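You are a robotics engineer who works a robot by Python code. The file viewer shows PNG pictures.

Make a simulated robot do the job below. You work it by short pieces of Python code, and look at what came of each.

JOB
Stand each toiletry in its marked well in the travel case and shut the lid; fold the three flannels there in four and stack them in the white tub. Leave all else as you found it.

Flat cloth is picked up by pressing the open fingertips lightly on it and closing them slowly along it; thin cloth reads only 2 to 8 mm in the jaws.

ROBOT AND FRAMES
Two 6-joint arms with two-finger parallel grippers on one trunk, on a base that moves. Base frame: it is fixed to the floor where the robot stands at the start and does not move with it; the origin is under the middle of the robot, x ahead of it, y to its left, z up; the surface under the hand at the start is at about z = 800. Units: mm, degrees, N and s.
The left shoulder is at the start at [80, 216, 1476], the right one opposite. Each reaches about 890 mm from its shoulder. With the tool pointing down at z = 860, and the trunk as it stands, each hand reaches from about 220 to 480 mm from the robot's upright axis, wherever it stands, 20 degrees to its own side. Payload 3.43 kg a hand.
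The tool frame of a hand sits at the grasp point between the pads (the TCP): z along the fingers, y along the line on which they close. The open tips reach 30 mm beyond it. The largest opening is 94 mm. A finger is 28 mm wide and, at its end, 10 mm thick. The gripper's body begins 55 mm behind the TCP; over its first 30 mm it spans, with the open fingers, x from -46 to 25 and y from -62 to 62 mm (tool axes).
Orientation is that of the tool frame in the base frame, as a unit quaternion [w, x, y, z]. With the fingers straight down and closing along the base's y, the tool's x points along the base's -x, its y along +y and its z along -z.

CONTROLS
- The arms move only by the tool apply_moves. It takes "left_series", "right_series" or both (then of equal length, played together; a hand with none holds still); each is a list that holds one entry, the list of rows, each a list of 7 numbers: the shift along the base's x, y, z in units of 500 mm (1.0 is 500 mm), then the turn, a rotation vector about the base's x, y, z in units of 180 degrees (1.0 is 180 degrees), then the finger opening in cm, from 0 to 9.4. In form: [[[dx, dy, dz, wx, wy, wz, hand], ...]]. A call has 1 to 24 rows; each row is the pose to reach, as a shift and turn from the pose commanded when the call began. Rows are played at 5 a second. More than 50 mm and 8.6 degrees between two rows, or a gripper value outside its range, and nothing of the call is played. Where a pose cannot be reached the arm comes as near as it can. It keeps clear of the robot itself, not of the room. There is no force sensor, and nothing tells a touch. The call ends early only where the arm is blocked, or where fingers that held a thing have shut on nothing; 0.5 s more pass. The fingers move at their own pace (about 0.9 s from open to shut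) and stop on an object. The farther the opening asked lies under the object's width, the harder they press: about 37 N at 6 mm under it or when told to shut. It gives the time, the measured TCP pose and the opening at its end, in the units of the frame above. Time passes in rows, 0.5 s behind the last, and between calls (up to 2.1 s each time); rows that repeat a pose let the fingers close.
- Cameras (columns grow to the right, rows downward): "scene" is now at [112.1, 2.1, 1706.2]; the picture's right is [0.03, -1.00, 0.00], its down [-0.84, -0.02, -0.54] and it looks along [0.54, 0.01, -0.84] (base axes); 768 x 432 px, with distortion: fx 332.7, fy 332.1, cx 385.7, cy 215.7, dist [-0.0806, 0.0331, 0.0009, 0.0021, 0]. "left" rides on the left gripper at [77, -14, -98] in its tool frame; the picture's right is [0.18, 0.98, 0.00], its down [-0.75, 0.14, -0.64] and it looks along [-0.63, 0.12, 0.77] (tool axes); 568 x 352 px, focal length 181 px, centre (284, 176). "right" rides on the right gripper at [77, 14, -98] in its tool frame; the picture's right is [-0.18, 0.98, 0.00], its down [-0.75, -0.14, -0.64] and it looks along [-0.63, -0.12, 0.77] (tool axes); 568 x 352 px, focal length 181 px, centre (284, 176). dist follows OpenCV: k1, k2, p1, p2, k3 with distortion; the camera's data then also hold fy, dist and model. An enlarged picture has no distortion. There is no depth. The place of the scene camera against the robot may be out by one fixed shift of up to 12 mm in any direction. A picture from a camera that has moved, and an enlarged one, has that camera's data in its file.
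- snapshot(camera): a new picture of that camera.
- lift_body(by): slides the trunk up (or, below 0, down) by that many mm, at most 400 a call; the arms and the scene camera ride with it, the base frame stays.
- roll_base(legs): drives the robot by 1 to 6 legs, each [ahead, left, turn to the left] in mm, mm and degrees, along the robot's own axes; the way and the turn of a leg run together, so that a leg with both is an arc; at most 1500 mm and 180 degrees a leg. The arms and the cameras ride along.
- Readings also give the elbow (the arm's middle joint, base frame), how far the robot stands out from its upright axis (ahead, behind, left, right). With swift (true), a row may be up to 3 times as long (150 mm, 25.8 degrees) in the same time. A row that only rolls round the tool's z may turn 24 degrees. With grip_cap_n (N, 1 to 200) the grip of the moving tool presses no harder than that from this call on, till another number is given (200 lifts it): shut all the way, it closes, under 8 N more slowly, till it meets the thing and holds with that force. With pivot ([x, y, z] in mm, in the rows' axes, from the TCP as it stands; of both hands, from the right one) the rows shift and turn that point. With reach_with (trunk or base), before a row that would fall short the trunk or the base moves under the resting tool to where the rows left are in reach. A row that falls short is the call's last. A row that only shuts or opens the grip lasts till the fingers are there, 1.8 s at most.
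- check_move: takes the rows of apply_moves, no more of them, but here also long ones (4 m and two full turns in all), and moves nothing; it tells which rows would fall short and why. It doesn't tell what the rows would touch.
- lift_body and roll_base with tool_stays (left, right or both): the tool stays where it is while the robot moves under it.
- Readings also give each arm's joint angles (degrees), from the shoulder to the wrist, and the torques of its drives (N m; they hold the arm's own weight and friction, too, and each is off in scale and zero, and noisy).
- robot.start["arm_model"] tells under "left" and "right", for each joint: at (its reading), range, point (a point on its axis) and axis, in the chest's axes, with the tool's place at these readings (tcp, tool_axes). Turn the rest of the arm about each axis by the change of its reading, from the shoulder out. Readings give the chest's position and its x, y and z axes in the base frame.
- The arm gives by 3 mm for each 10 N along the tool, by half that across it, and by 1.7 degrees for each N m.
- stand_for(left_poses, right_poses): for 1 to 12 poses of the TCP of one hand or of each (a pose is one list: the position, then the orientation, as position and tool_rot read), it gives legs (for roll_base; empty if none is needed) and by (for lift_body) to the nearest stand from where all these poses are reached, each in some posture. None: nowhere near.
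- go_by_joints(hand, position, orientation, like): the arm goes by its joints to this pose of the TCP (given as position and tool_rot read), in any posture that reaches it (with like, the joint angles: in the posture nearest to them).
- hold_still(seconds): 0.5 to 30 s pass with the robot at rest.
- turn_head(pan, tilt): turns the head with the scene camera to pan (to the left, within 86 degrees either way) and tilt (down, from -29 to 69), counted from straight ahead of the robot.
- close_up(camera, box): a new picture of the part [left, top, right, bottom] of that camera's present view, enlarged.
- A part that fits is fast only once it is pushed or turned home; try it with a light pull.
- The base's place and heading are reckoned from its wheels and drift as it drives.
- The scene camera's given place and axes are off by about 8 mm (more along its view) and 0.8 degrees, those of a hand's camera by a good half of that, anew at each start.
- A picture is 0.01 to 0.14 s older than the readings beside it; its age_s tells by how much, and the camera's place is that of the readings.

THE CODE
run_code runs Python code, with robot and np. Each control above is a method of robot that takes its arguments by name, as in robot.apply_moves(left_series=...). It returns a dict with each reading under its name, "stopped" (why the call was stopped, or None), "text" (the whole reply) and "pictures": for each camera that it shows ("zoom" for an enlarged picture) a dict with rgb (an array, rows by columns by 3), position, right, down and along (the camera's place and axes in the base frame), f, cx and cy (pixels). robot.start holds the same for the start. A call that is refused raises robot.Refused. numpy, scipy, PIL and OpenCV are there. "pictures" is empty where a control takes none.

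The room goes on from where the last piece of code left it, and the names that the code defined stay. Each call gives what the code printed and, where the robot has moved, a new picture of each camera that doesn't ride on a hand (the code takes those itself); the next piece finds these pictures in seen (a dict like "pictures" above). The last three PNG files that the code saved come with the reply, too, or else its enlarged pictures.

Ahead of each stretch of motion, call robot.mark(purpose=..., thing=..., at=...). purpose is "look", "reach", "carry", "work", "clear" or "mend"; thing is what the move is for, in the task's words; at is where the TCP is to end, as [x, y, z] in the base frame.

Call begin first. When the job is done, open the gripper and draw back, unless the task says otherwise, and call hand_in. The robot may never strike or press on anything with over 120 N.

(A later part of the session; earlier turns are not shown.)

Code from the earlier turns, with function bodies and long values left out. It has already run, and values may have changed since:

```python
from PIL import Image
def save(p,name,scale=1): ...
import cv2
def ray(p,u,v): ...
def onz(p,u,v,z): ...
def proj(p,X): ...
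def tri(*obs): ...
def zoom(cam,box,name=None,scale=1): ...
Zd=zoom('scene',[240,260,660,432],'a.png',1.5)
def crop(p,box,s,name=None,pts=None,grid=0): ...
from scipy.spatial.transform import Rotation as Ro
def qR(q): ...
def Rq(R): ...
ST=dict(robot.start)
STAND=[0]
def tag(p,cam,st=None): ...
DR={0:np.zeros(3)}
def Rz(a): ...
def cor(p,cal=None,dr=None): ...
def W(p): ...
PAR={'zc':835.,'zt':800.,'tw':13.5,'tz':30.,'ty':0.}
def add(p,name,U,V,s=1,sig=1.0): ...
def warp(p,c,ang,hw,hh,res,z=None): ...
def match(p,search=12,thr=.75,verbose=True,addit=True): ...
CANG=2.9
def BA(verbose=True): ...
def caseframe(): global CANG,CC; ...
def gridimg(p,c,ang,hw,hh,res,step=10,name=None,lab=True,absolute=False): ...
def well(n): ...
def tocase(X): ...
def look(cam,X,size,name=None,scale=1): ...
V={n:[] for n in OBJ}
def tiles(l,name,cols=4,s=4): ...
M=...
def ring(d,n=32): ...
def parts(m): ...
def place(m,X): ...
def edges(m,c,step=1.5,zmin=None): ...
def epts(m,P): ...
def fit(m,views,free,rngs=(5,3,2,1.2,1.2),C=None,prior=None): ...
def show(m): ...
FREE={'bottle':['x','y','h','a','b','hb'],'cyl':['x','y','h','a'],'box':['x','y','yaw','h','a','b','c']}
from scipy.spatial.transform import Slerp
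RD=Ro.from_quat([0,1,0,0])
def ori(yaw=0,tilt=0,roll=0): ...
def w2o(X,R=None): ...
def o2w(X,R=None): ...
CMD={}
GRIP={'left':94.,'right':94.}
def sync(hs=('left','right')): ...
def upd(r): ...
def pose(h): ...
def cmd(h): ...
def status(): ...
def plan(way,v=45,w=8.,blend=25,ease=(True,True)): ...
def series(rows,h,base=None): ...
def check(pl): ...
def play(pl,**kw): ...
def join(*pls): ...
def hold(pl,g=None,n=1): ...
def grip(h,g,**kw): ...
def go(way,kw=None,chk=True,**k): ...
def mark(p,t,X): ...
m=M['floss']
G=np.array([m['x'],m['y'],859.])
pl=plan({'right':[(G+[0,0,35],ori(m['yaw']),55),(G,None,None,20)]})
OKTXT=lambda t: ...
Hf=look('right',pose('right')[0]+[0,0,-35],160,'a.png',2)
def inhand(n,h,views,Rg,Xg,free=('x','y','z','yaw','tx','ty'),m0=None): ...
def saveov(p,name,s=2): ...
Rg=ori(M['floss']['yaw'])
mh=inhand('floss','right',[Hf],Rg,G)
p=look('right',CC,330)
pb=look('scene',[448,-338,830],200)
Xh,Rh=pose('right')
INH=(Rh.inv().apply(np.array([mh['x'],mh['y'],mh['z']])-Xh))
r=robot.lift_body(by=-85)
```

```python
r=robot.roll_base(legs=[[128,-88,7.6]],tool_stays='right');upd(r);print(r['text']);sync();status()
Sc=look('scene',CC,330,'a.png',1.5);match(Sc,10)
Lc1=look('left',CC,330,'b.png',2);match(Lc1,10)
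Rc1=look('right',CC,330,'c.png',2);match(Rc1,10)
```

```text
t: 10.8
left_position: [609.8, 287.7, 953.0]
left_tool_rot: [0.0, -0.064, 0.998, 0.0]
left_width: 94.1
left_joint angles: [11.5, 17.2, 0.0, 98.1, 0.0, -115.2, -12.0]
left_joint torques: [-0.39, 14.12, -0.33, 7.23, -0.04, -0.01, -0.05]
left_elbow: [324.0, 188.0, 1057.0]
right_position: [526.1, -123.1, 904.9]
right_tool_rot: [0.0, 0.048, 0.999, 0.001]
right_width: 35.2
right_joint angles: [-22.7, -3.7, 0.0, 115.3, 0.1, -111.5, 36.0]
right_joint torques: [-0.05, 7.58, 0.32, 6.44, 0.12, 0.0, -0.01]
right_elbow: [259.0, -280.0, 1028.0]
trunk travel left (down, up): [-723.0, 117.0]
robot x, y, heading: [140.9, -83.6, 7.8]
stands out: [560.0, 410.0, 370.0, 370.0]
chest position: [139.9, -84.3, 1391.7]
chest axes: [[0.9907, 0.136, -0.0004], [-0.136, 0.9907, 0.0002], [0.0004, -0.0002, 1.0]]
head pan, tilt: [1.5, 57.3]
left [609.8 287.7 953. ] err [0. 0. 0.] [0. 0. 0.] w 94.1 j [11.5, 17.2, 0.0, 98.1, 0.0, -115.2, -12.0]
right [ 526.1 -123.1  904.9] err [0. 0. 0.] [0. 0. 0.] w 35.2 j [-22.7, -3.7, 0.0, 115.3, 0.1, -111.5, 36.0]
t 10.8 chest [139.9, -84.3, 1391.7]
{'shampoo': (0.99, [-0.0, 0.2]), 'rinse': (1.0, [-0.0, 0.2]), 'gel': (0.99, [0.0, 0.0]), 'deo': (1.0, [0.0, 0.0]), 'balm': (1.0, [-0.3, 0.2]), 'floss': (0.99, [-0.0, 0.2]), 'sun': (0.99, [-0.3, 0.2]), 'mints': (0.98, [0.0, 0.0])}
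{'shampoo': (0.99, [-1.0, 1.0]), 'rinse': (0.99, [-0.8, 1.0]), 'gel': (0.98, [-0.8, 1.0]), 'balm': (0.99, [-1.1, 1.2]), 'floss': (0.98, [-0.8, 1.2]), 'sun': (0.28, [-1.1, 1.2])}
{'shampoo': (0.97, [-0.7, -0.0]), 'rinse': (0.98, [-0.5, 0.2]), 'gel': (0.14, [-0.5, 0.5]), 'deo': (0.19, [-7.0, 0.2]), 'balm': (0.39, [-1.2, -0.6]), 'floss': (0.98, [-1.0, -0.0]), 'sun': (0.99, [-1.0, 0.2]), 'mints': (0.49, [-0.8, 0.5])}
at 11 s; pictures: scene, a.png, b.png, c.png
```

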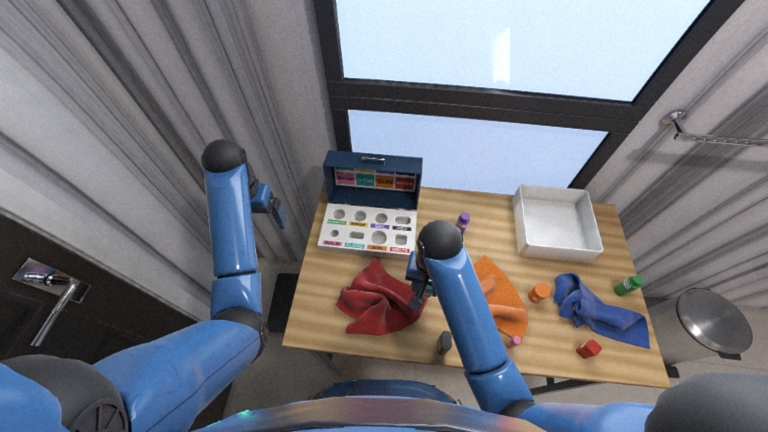

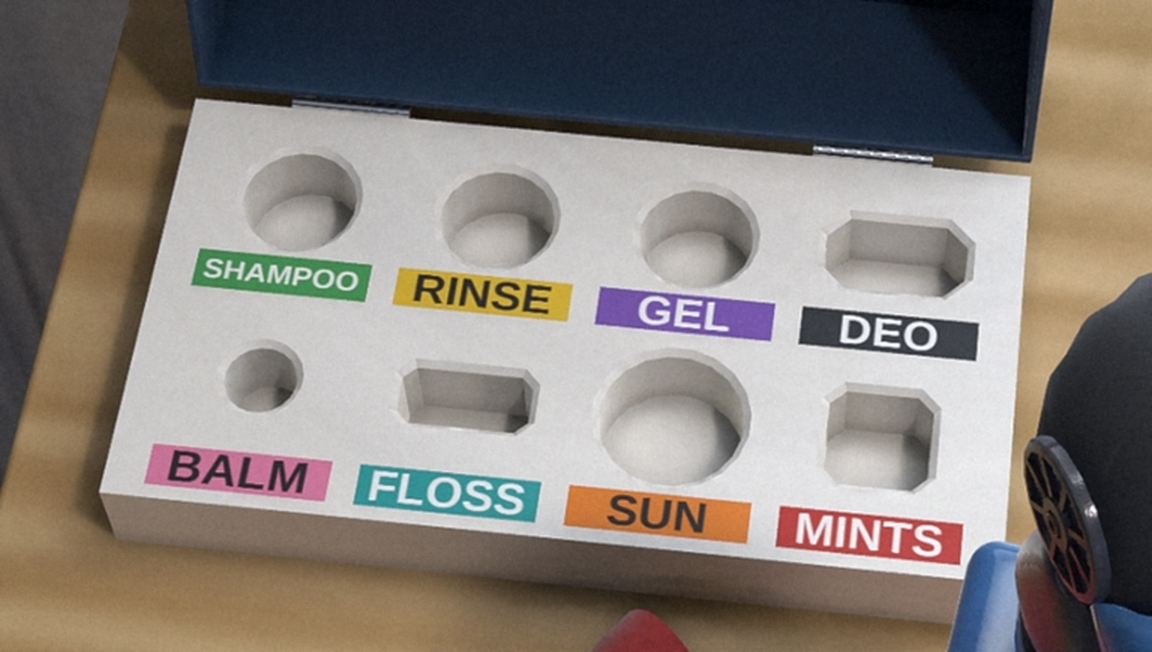

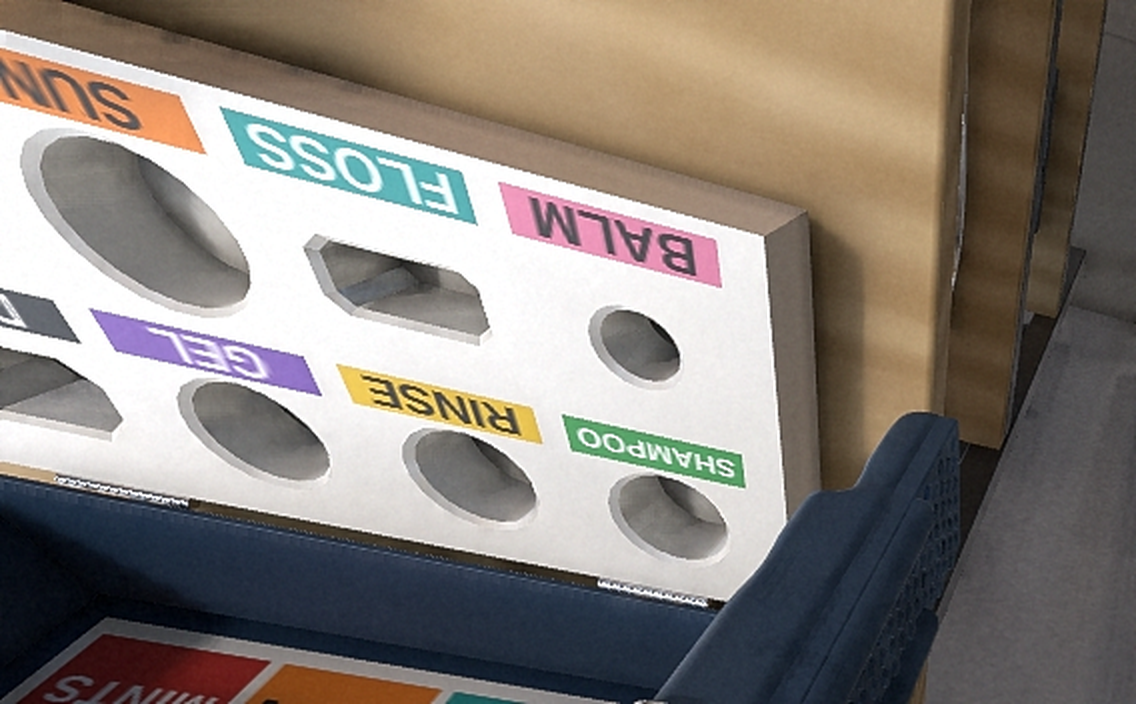

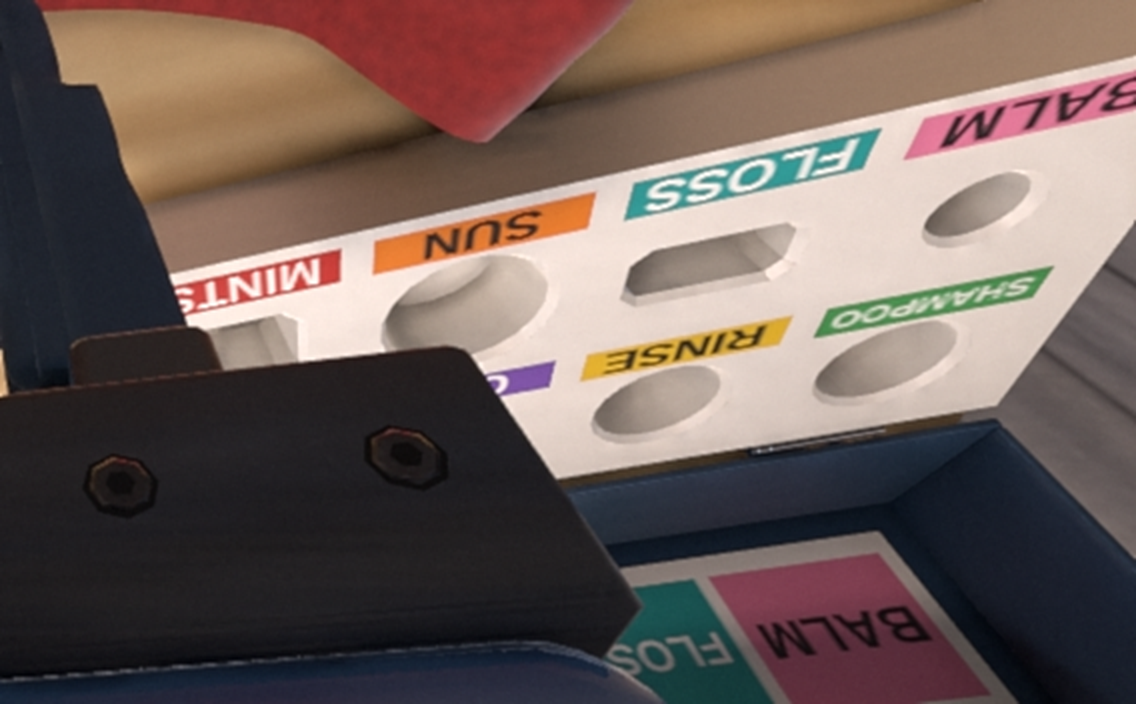

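```python
add(Lc1,'c_fl',764,236,2);add(Lc1,'t_cfl',807,211,2)
for n,uv in dict(c_fl=(100,492),c_bl=(196,98),c_br=(1030,177),t_cfl=(115,537)).items(): add(Sc,n,*uv,1.5)
add(Rc1,'c_bl',998,406,2)
BA();print(caseframe())
def refit(names,cams=('scene',),new=True,name='b.png'):
    l=[]
    for n in names:
        if new:
            for cam in cams: V[n].append(look(cam,[M[n]['x'],M[n]['y'],835],200))
        M[n]=fit(M[n],V[n],FREE[M[n]['k']],(3,2,1.2,1.2));print(n,show(M[n]))
        for p in V[n][-2:]: l.append((p,[M[n]['x'],M[n]['y'],835],100))
    tiles(l,name)
refit(['shampoo','gel','deo','balm','sun','mints']);refit(['rinse','floss'],new=False,name='c.png')
```

```text
rms 0.41 []
{'scene': [0.46, 3.75, 3.86, -0.55, 0.67, 0.19], 'left': [-0.12, -4.72, -0.72, 0.37, -0.01, -0.17], 'right': [0.31, -1.19, 2.41, 0.39, 0.05, -0.34]} {'zc': 828.1, 'zt': 798.9, 'tw': 13.6, 'tz': 29.7, 'ty': 0.1} {0: [0.0, 0.0, 0.0], 1: [0.42, -0.55, 0.0]}
(np.float64(2.6239195695484496), array([693.44548281,  41.18307048, 828.09825072]))
shampoo {'k': 'bottle', 'x': 623.5, 'y': -635.68, 'yaw': 0.0, 'h': 80.64, 'a': 31.29, 'b': 23.85, 'hb': 64.12, 'err': 0.23}
gel {'k': 'bottle', 'x': 741.09, 'y': -210.21, 'yaw': 0.0, 'h': 79.35, 'a': 31.69, 'b': 23.63, 'hb': 62.61, 'err': 0.07}
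deo {'k': 'box', 'x': 418.64, 'y': -180.73, 'yaw': 100.51, 'h': 76.84, 'a': 39.23, 'b': 20.99, 'c': 5.87, 'err': 0.16}
balm {'k': 'cyl', 'x': 446.98, 'y': -341.33, 'yaw': 0.0, 'h': 52.24, 'a': 18.88, 'err': 0.23}
sun {'k': 'cyl', 'x': 579.01, 'y': -412.48, 'yaw': 0.0, 'h': 44.79, 'a': 39.89, 'err': 0.35}
mints {'k': 'box', 'x': 454.95, 'y': -516.22, 'yaw': -41.65, 'h': 51.4, 'a': 27.67, 'b': 27.56, 'c': 3.77, 'err': 0.23}
rinse {'k': 'bottle', 'x': 589.38, 'y': -152.49, 'yaw': 0.0, 'h': 78.75, 'a': 31.61, 'b': 23.64, 'hb': 62.03, 'err': 0.06}
floss {'k': 'box', 'x': 515.57, 'y': -165.18, 'yaw': 11.25, 'h': 52.1, 'a': 34.88, 'b': 14.16, 'c': 1.69, 'err': 0.11}
at 11 s; pictures: b.png, c.png
```

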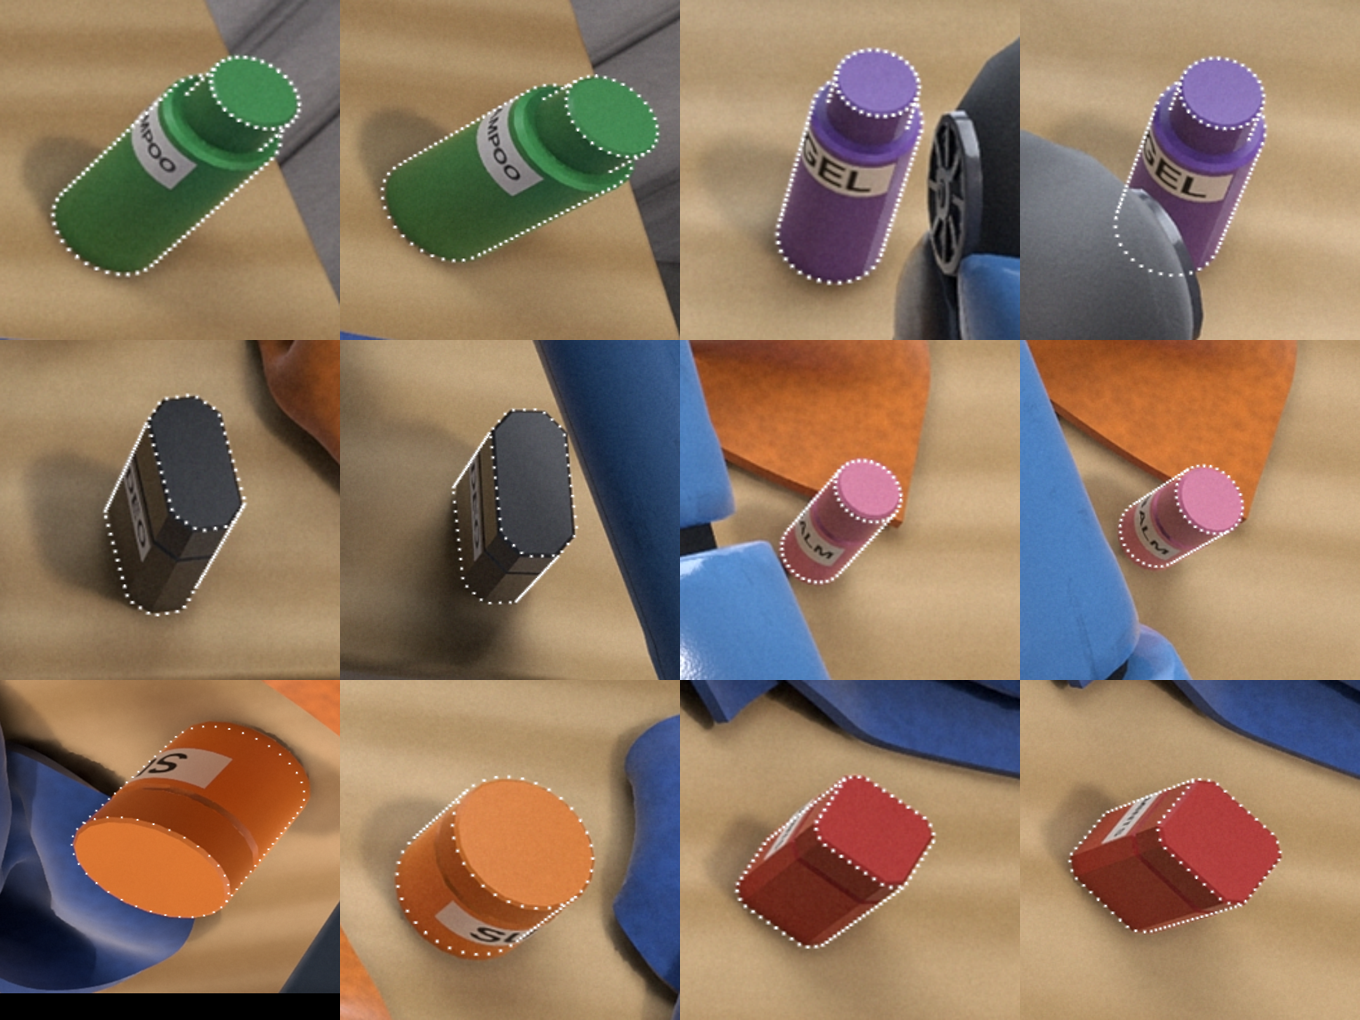

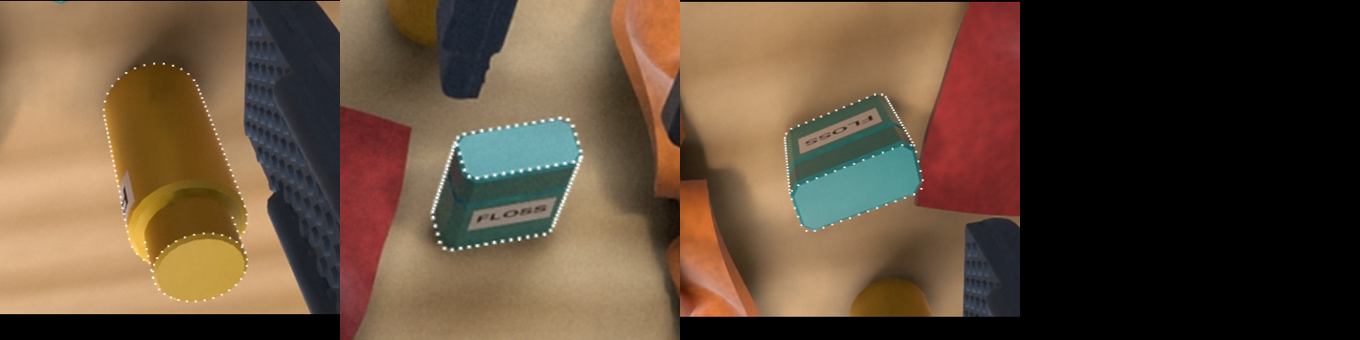

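```python
HOLD={}
def sethold(n,Xg,Rg):
    m=M[n];HOLD.update(n=n,Xg=np.array(Xg),Rg=Rg,off=Rg.inv().apply(np.array([m['x'],m['y'],PAR['zt']])-Xg),Ro=Rg.inv()*Ro.from_euler('z',m['yaw'],degrees=True))
def over(n,R,zb): return np.r_[well(n)[:2],zb]-R.apply(HOLD['off'])
def hovercheck(n,h='right',cams=('right','left')):
    X=np.r_[well(n)[:2],850.];vs=[look(c,X,170) for c in cams]
    m=inhand(n,h,vs,HOLD['Rg'],HOLD['Xg'])
    wide=[look(c,X,280) for c in cams]
    for p in wide: print(p['cam'],{k:v for k,v in match(p,5,verbose=False,addit=False).items() if v[0]>.85})
    for p,nm in zip(vs,('a.png','b.png','c.png')):
        c=W(p)
        for u,v in proj(c,np.c_[ring(dict(sun=45,balm=24.5).get(n,37.5),24),np.zeros(24)]+well(n)): cv2.circle(p['ov'],(int((u-.5)*8),int((v-.5)*8)),5,(255,0,0),-1,cv2.LINE_AA,3)
        saveov(p,nm,1.6)
    d=np.array([m['x'],m['y']])-well(n)[:2];print('off the well by',d.round(1),'yaw',round(m['yaw']-CANG,1))
    return m
sethold('floss',G,Rg)
Rp=ori(CANG);Hv=over('floss',Rp,837)
mark('carry','floss',over('floss',Rp,803))
go({'right':[([590,-30,922],ori(0)),(Hv+[0,0,18],Rp),(Hv,None,None,20)]});status()
mh=hovercheck('floss')
```

```text
left [609.8 287.2 953.1] err [-0.4  0.   0.1] [0. 0. 0.] w 94.1 j [11.5, 17.1, 0.0, 98.1, 0.0, -115.2, -12.0]
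right [666.3  70.  897.6] err [-0.7  0.2  0.5] [-0.1 -0.  -0.1] w 35.2 j [-32.7, 33.4, 0.0, 62.1, -0.1, -95.4, 38.0]
t 12.9 chest [139.4, -84.2, 1391.7]
floss expected [665.7, 70.0, 837.5, 2.5, -0.1, -0.0] seen [666.2, 70.3, 836.6, 2.9, 0.1, -0.4] err 0.12
right {'deo': (0.98, [-0.5, 0.2]), 'balm': (0.97, [0.0, -0.5]), 'sun': (0.99, [-0.2, -0.0])}
left {'shampoo': (0.99, [0.0, 0.0]), 'balm': (0.97, [0.0, 0.0])}
off the well by [-0.2  0.3] yaw 0.2
at 13 s; pictures: scene, a.png, b.png
```

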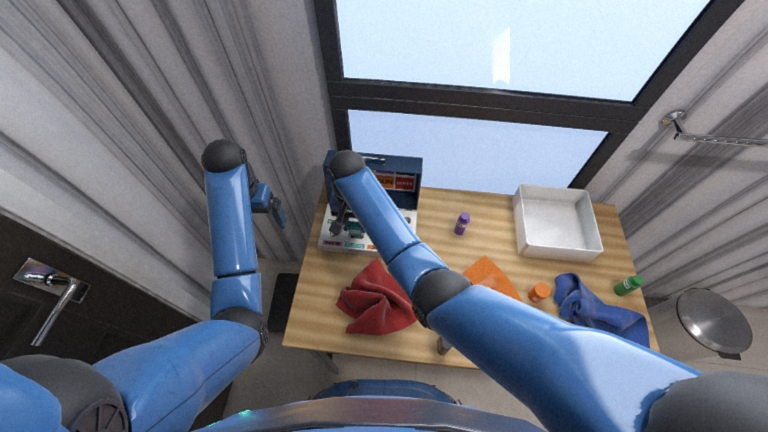

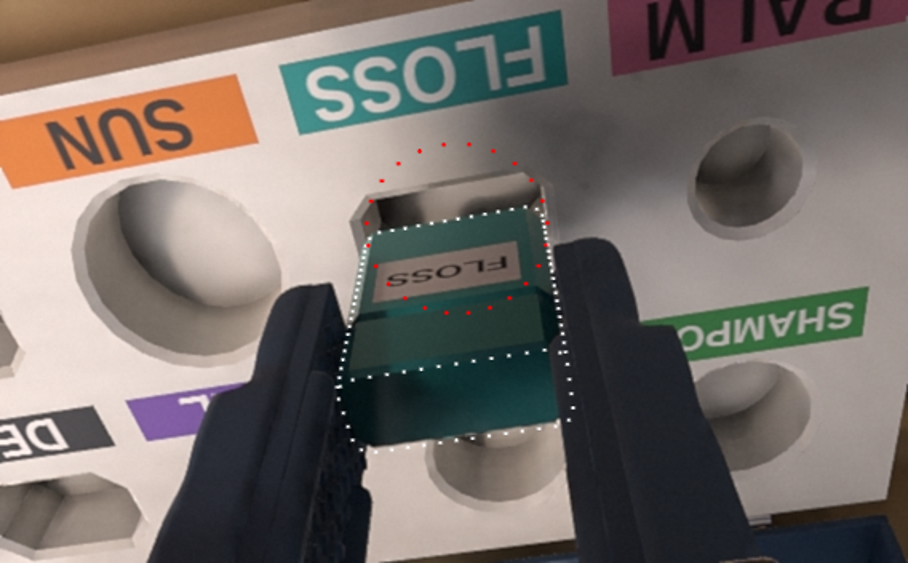

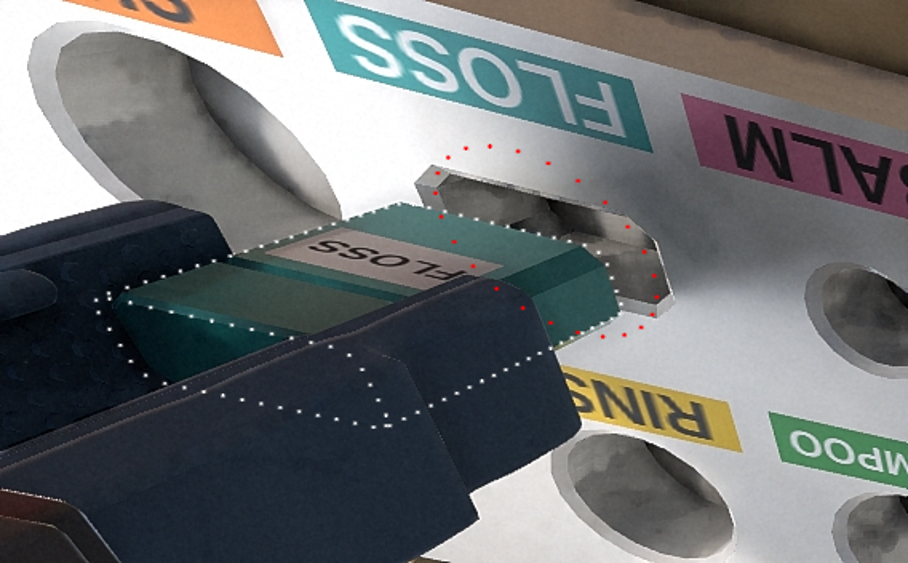

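```python
NAME=dict(floss='floss',rinse='rinse bottle',gel='gel bottle',deo='deodorant',balm='balm',sun='sun cream jar',mints='mints',shampoo='shampoo bottle')
def insert(n,mh,zb=802.8,h='right',fix=True):
    X,R=cmd(h);d=np.r_[well(n)[:2]-[mh['x'],mh['y']],0]*fix
    Xm=pose(h)[0];zexp=(Xm+R.apply(HOLD['off']))[2]
    if M[n]['k']=='box' and abs(mh['yaw']-CANG)>.8: R=Ro.from_euler('z',CANG-mh['yaw'],degrees=True)*R
    E=X+d+[0,0,zb-zexp];mark('carry',NAME[n],E)
    ok=go({h:[(X+d+[0,0,-4],R,None,8),(E,None,None,10)]},blend=3,ease=(False,True))
    e=pose(h)[0]-E;print('insert',n,ok,e.round(1),ST[h+'_width'])
    return ok and np.abs(e).max()<2.2
def grasp_pose(n,yaw,tilt,z):
    m=M[n];R=ori(yaw,tilt);zd=R.apply([0,0,1]);X=np.array([m['x'],m['y'],z])-15*np.r_[zd[:2],0];return X,R
def fetch(prev,n,yaw,tilt,z,yawp,via1=(),via2=(),zup=922,zin=925,zc=940,h='right'):
    Xg,Rg=grasp_pose(n,yaw,tilt,z);wd=M[n]['a'];X,R=cmd(h)
    if prev:
        mark('clear',NAME[prev],np.r_[X[:2],zup]);grip(h,M[prev]['a']+12)
    mark('reach',NAME[n],Xg)
    way=[(np.r_[X[:2],zup],None,None,30)]+list(via1)+[(np.r_[Xg[:2],zin],Rg,wd+22),(Xg,None,None,25)]
    pl=plan({h:way},blend=18);t=check(pl)
    if not OKTXT(t): print('NOT MOVED',t);return False
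    if not play(hold(pl,0),grip_cap_n=18): return False
    print('grasp',n,(pose(h)[0]-Xg).round(1),ST[h+'_width'])
    if abs(ST[h+'_width']-wd)>3: return False
    sethold(n,Xg,Rg);Rp=ori(yawp,tilt);Hv=over(n,Rp,837);mark('carry',NAME[n],over(n,Rp,803))
    ok=go({h:[(np.r_[Xg[:2],zc],None,None,35)]+list(via2)+[(np.r_[Hv[:2],zc],Rp),(Hv,None,None,20)]},blend=18);status()
    return ok
if insert('floss',mh):
    if fetch('floss','rinse',5,20,864,5): mh=hovercheck('rinse')
```

```text
insert floss True [-0.3  0.5  1.5] 35.4
grasp rinse [-0.3  0.5  0.1] 31.4
left [610.  287.6 952.9] err [-0.2  0.4 -0.1] [0. 0. 0.] w 94.1 j [11.5, 17.1, 0.0, 98.1, 0.0, -115.2, -12.0]
right [722.7  72.9 901.9] err [-0.2  0.5 -0.2] [ 0.  -0.1  0. ] w 31.2 j [-33.4, 30.8, 0.0, 65.1, -11.9, -79.6, 36.7]
t 22.5 chest [139.7, -83.7, 1391.7]
rinse expected [727.9, 73.4, 836.8, 0.0, 0.0, -0.1] seen [728.7, 73.1, 836.1, 0.0, -0.0, -0.5] err 0.09
right {'shampoo': (0.88, [1.0, -0.2]), 'rinse': (0.95, [1.0, -0.2]), 'gel': (0.99, [0.7, 0.0])}
left {'rinse': (0.95, [0.0, -0.2]), 'gel': (0.99, [0.0, -0.2])}
off the well by [0.7 0.3] yaw -2.6
at 23 s; pictures: scene, a.png, b.png
```

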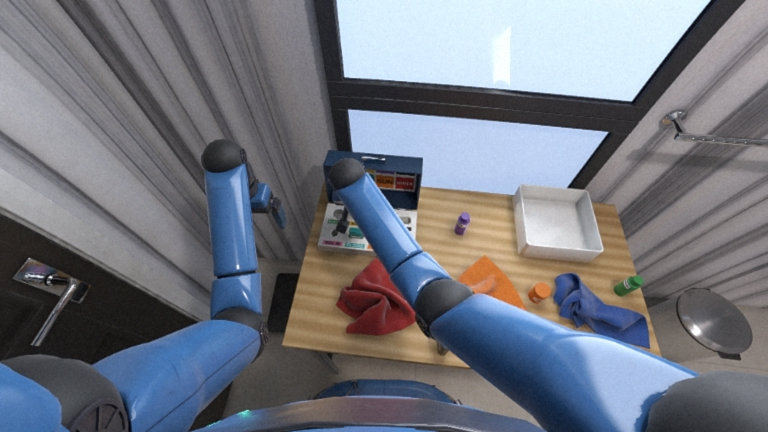

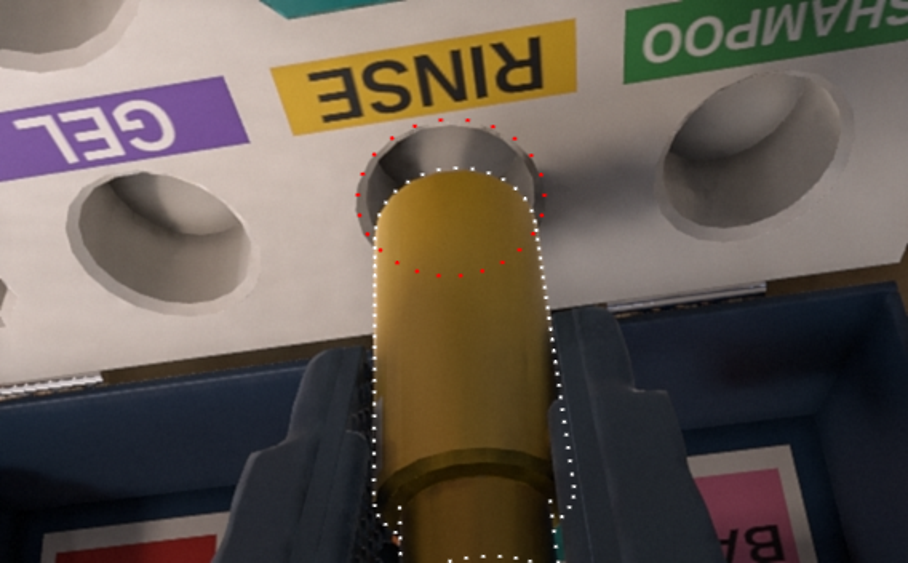

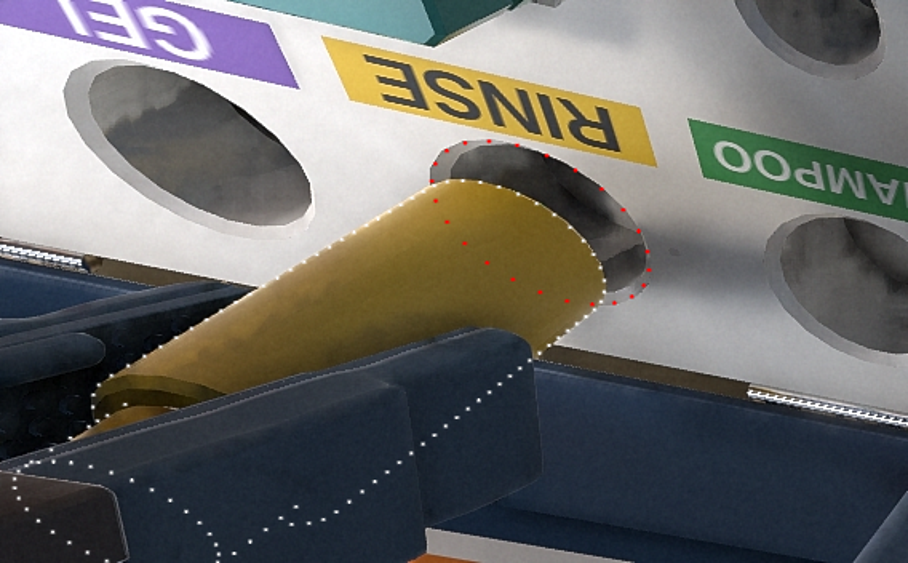

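```python
if insert('rinse',mh,804,fix=.5):
    if fetch('rinse','shampoo',-32,24,864,8,via1=[([630,-250,925],ori(-12,22))],via2=[([600,-300,942],ori(-15,24)),([650,95,942],ori(6,24))],zup=925): mh=hovercheck('shampoo')
```

```text
insert rinse True [0.2 0.4 0. ] 31.2
grasp shampoo [-0.1  0.5  0.6] 31.2
left [610.1 287.6 952.9] err [-0.1  0.4 -0.1] [0. 0. 0.] w 94.1 j [11.5, 17.1, 0.0, 98.1, 0.0, -115.2, -12.0]
right [719.  132.  901.9] err [-0.2  0.1 -0.2] [-0.2  0.   0.2] w 31.0 j [-38.6, 36.4, 0.0, 54.5, -15.5, -72.3, 40.5]
t 36.3 chest [139.7, -83.8, 1391.7]
shampoo expected [725.0, 132.6, 836.8, 40.2, -0.2, 0.0] seen [725.8, 132.5, 835.1, 40.2, -0.1, -0.5] err 0.08
right {'shampoo': (0.95, [1.3, -0.2]), 'rinse': (0.97, [1.0, -0.2])}
left {'shampoo': (0.94, [0.2, 0.0]), 'rinse': (0.96, [0.3, -0.2])}
off the well by [ 0.6 -0.2] yaw 37.5
at 36 s; pictures: scene, a.png, b.png
```

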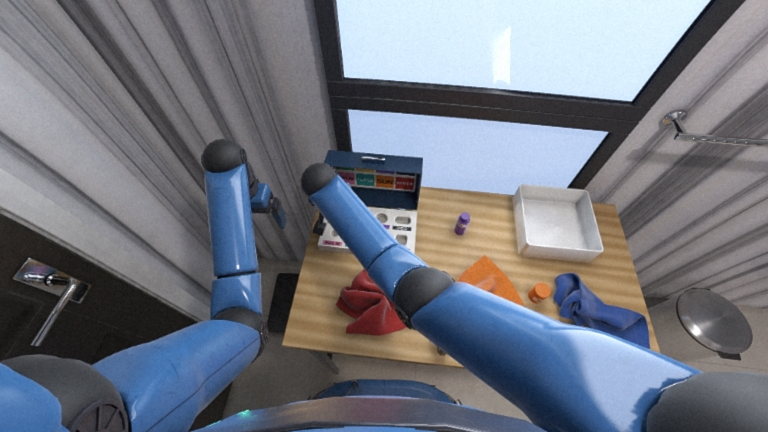

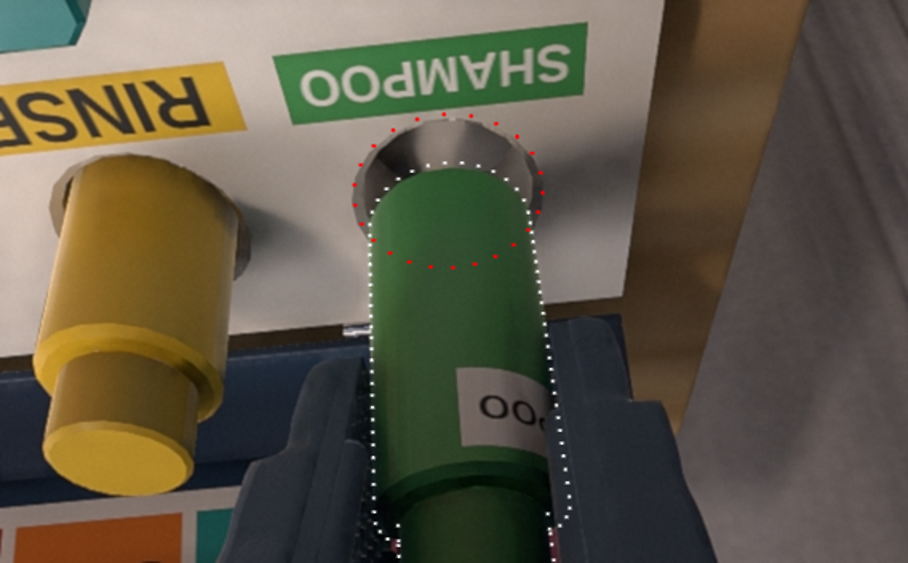

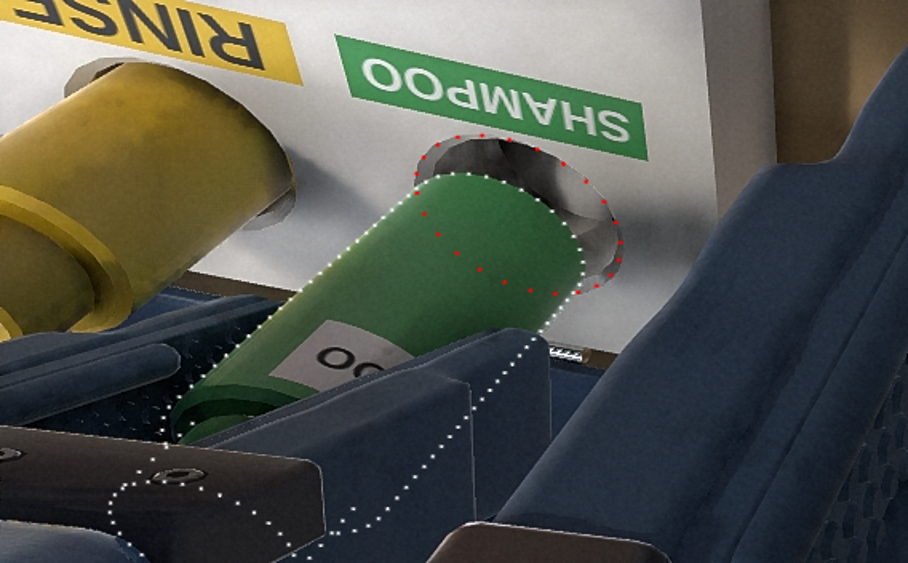

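```python
if insert('shampoo',mh,804,fix=0):
    if fetch('shampoo','gel',5,20,864,3,via1=[([705,-60,928],ori(6,22))],via2=[([715,-90,925],None)],zup=928,zc=922): mh=hovercheck('gel')
```

```text
insert shampoo True [-0.   0.4  0.4] 31.0
grasp gel [-0.4  0.5  0.1] 31.4
left [610.  287.2 953. ] err [-0.2  0.   0. ] [0. 0. 0.] w 94.1 j [11.5, 17.1, 0.0, 98.1, 0.0, -115.2, -12.0]
right [725.1  12.4 901.6] err [-0.5 -0.2 -0.5] [ 0.1 -0.1  0.3] w 31.2 j [-28.2, 24.4, 0.0, 75.4, -10.8, -82.8, 32.6]
t 45.7 chest [139.6, -84.2, 1391.7]
gel expected [730.3, 12.8, 836.5, -1.7, 0.1, -0.1] seen [731.3, 12.2, 835.8, -1.7, -0.1, -1.1] err 0.06
right {'rinse': (0.87, [0.8, -0.2]), 'gel': (0.89, [0.8, -0.2]), 'deo': (0.99, [0.7, 0.0])}
left {'shampoo': (0.93, [0.0, -0.2]), 'rinse': (0.87, [0.0, 0.0]), 'gel': (0.86, [0.0, -0.2]), 'balm': (0.87, [0.0, 0.0])}
off the well by [ 0.5 -0.6] yaw -4.3
at 46 s; pictures: scene, a.png, b.png
```

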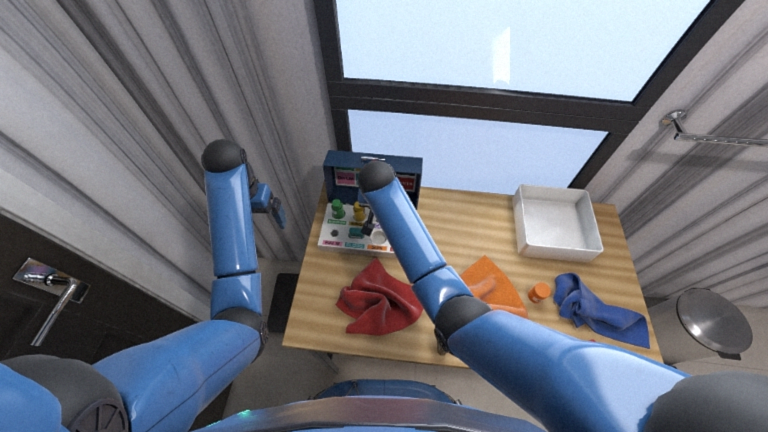

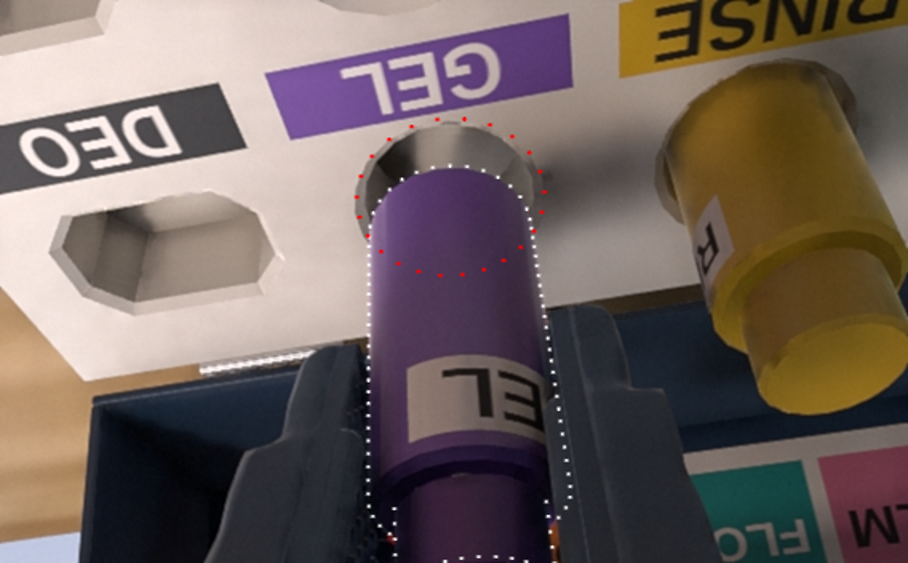

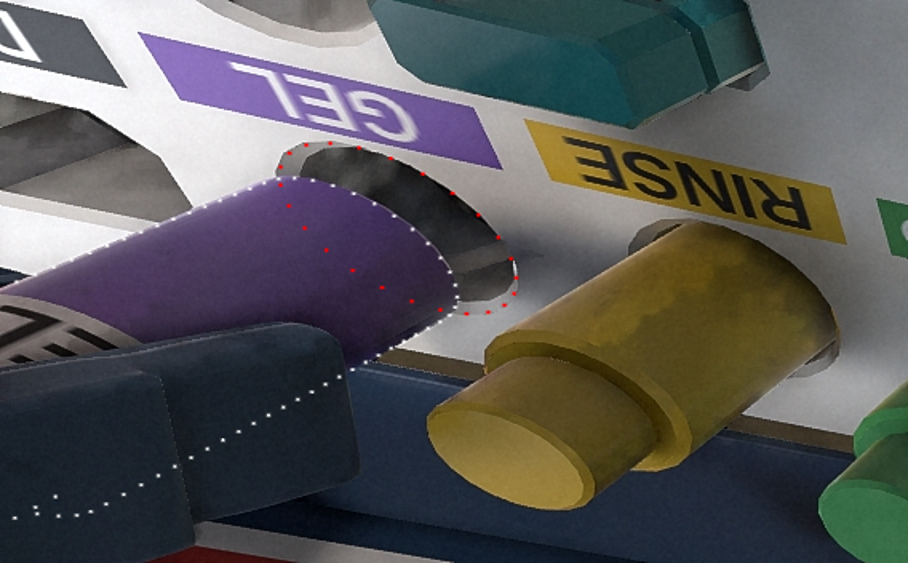

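```python
if insert('gel',mh,804,fix=.4):
    if fetch('gel','deo',M['deo']['yaw']-180,12,879,CANG,via1=[([680,-40,928],ori(-10,18))],zup=928,zin=922,zc=932):
        pass
    if HOLD['n']=='deo':
        M['deo']['yaw']-=180;mh=hovercheck('deo')
```

```text
insert gel True [-0.1 -0.1  0.2] 31.2
NOT MOVED right hand would fall short: row 12, 13 (row 12: joint 5 at its end (1 is at the shoulder); short by 21.0 mm and 5.0 degrees; another posture of the arm reaches the last pose; with reach_with the robot looks for a place from which the rows are in reach)
at 48 s; pictures: scene
```

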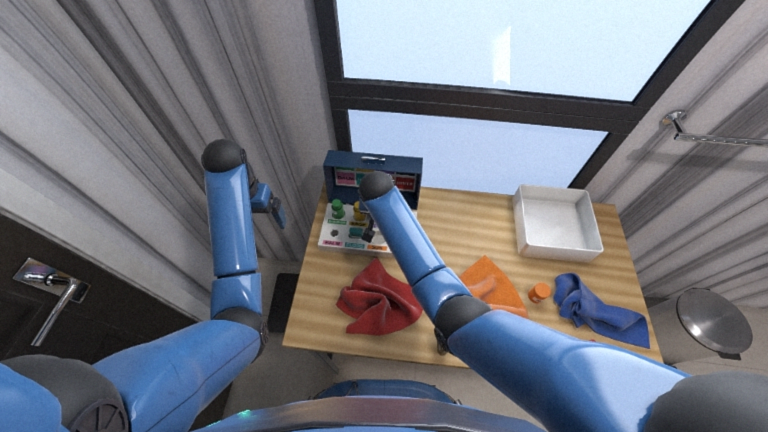

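```python
M['deo']['yaw']-=180
if fetch(None,'deo',M['deo']['yaw'],0,879,CANG,via1=[([680,-40,926],ori(-10,16))],zup=926,zin=918,zc=924): mh=hovercheck('deo')
```

```text
grasp deo [-0.2  0.1  0.4] 39.0
left [609.7 287.3 953.2] err [-0.5  0.1  0.2] [0. 0. 0.] w 94.1 j [11.5, 17.1, 0.0, 98.1, 0.0, -115.2, -12.0]
right [733.2 -46.5 917.5] err [-0.3  0.5  0.4] [-0.2 -0.1  0. ] w 39.0 j [-18.7, 31.8, 0.0, 68.3, -0.2, -100.2, 23.9]
t 56.5 chest [139.2, -84.1, 1391.7]
deo expected [733.4, -46.9, 837.4, 2.6, -0.2, -0.1] seen [734.5, -47.1, 837.6, -1.3, -0.6, -2.0] err 0.03
right {'gel': (0.93, [-0.2, -0.3]), 'deo': (0.92, [-0.5, -0.0])}
left {'shampoo': (0.98, [0.0, -0.2]), 'gel': (0.91, [0.0, -0.2]), 'balm': (0.99, [0.0, 0.0])}
off the well by [ 1. -0.] yaw -3.9
at 56 s; pictures: scene, a.png, b.png
```

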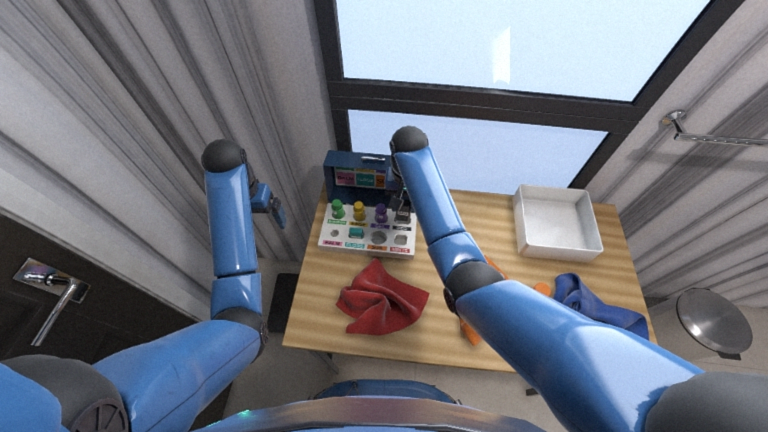

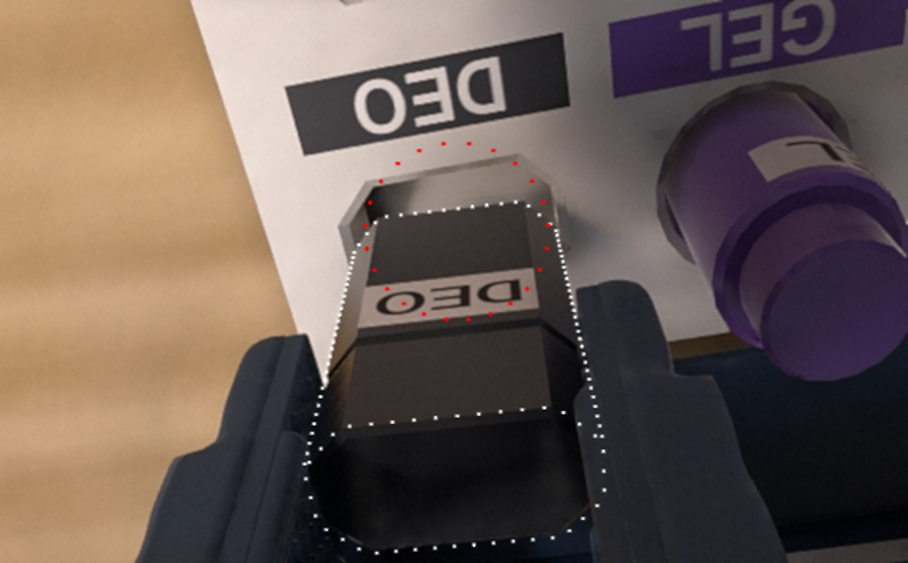

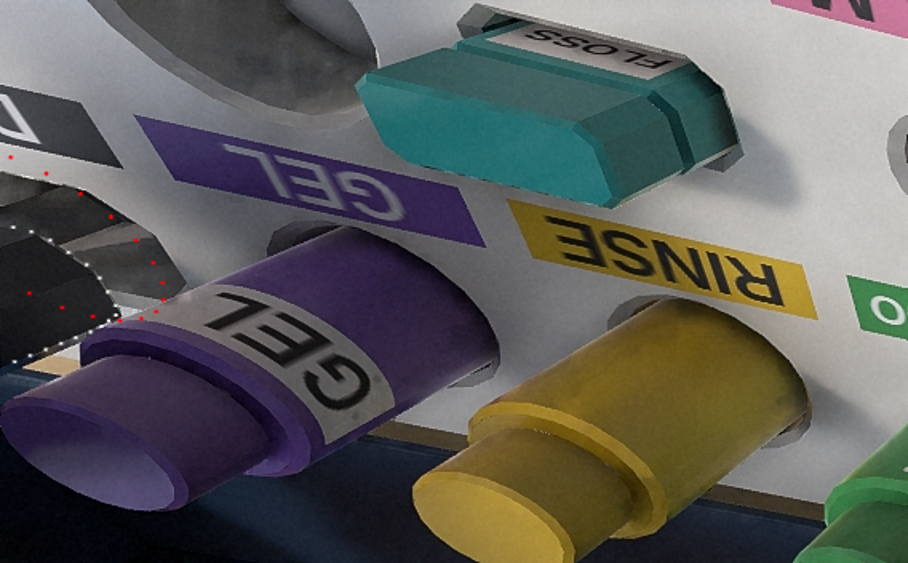

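```python
if insert('deo',mh,804.3,fix=.8):
    M['deo']['a']=36   # a narrower release beside the gel
    if fetch('deo','balm',0,12,862,12,via1=[([660,-110,926],None)],via2=[([600,-20,928],ori(8,12))],zup=926,zin=905,zc=925): mh=hovercheck('balm')
    M['deo']['a']=39.2
```

```text
insert deo True [-0.   0.7  0.1] 39.0
NOT MOVED right hand would fall short: row 12, 13, 14 (row 12: the arm would meet the robot's body; short by 31.0 mm and 1.0 degrees; no clear posture reaches the last pose from here; it does with the base -71.0 mm ahead and 71.0 to the left; it does with the tool turned by [-15.0, 0.0, -3.0] degrees about the base axes; with reach_with the robot looks for a place from which the rows are in reach)
at 59 s; pictures: scene
```

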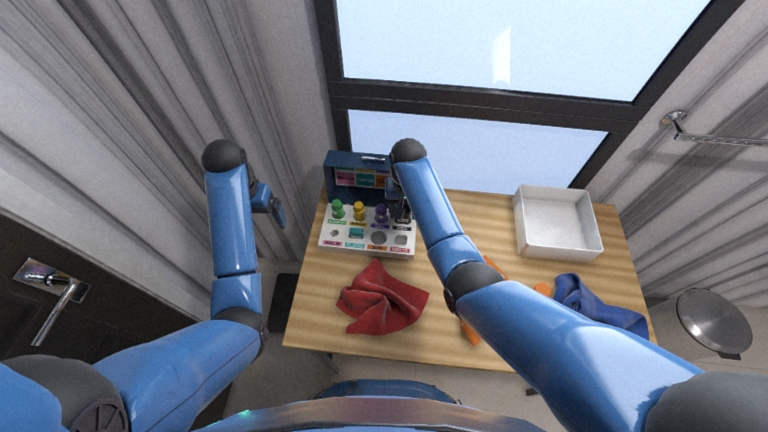

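```python
X,R=cmd('right')
for n in('balm','mints'):
  for yaw,tilt in ([(0,0),(0,-6),(-90,10),(0,-12)] if n=='balm' else [(M['mints']['yaw'],0),(M['mints']['yaw'],-8),(M['mints']['yaw']+90,0)]):
    Xg,Rg=grasp_pose(n,yaw,tilt,860)
    print(n,yaw,tilt,check(plan({'right':[(np.r_[X[:2],926],None),([660,-110,926],None),(np.r_[Xg[:2],900],Rg),(Xg,None)]}))[:230])
```

```text
balm 0 0 right hand would fall short: row 12, 13 (row 12: the arm would meet the robot's body; short by 5.0 mm and 0.0 degrees; the last pose is in reach with the trunk moved by -50.0 mm; with reach_with the robot looks for a place from wh
balm 0 -6 right hand would fall short: row 9 (row 9: joint 5 at its end (1 is at the shoulder); short by 41.0 mm and 2.0 degrees; another posture of the arm reaches the last pose; with reach_with the robot looks for a place from which the r
balm -90 10 every row is in reach
balm 0 -12 right hand would fall short: row 6, 7, 8, 9, 10, 11, 12 (row 6: joint 5 at its end (1 is at the shoulder); short by 8.0 mm and 1.0 degrees; another posture of the arm reaches the last pose; with reach_with the robot looks for a pl
mints -41.65213229766193 0 every row is in reach
mints -41.65213229766193 -8 right hand would fall short: row 8, 9, 10, 11, 12, 13, 14 (row 8: joint 5 at its end (1 is at the shoulder); short by 11.0 mm and 1.0 degrees; another posture of the arm reaches the last pose; with reach_with the robot looks for a
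mints 48.34786770233807 0 every row is in reach
at 59 s; pictures: scene
```

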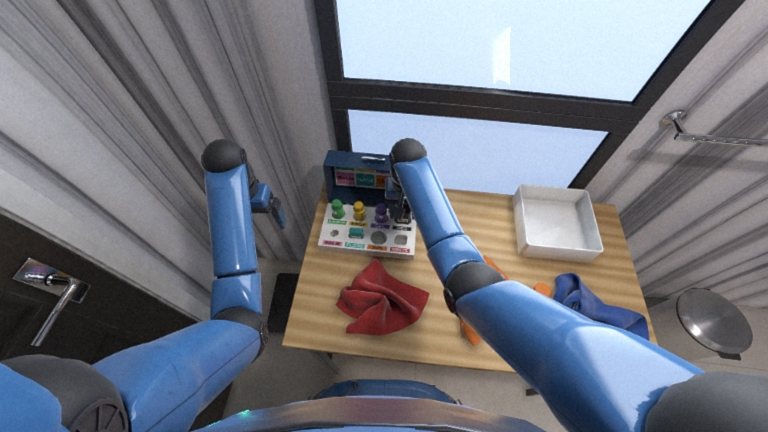

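```python
if fetch(None,'balm',-85,10,861,15,via1=[([660,-110,926],ori(-15,4))],via2=[([560,-130,922],ori(-30,10))],zup=926,zin=900,zc=915): mh=hovercheck('balm')
```

```text
grasp balm [-0.2  0.3 -0.1] 18.1
left [609.8 287.  953.2] err [-0.4 -0.2  0.2] [0. 0. 0.] w 94.1 j [11.5, 17.1, 0.0, 98.1, 0.0, -115.2, -12.0]
right [661.2 129.1 899.4] err [ 0.1 -0.2  0.3] [ 0.1  0.1 -0.1] w 17.9 j [-39.3, 34.6, 0.0, 59.6, -5.3, -85.7, 32.1]
t 67.8 chest [139.4, -84.5, 1391.7]
balm expected [663.7, 129.8, 837.3, 99.9, 0.1, 0.1] seen [663.4, 129.2, 836.9, 99.9, -0.1, -0.0] err 0.1
right {'rinse': (0.91, [0.7, 0.0]), 'gel': (0.95, [0.5, 0.0]), 'floss': (0.99, [0.5, 0.0])}
left {'floss': (0.99, [0.0, -0.2])}
off the well by [-0.2 -0.8] yaw 97.3
at 68 s; pictures: scene, a.png, b.png
```

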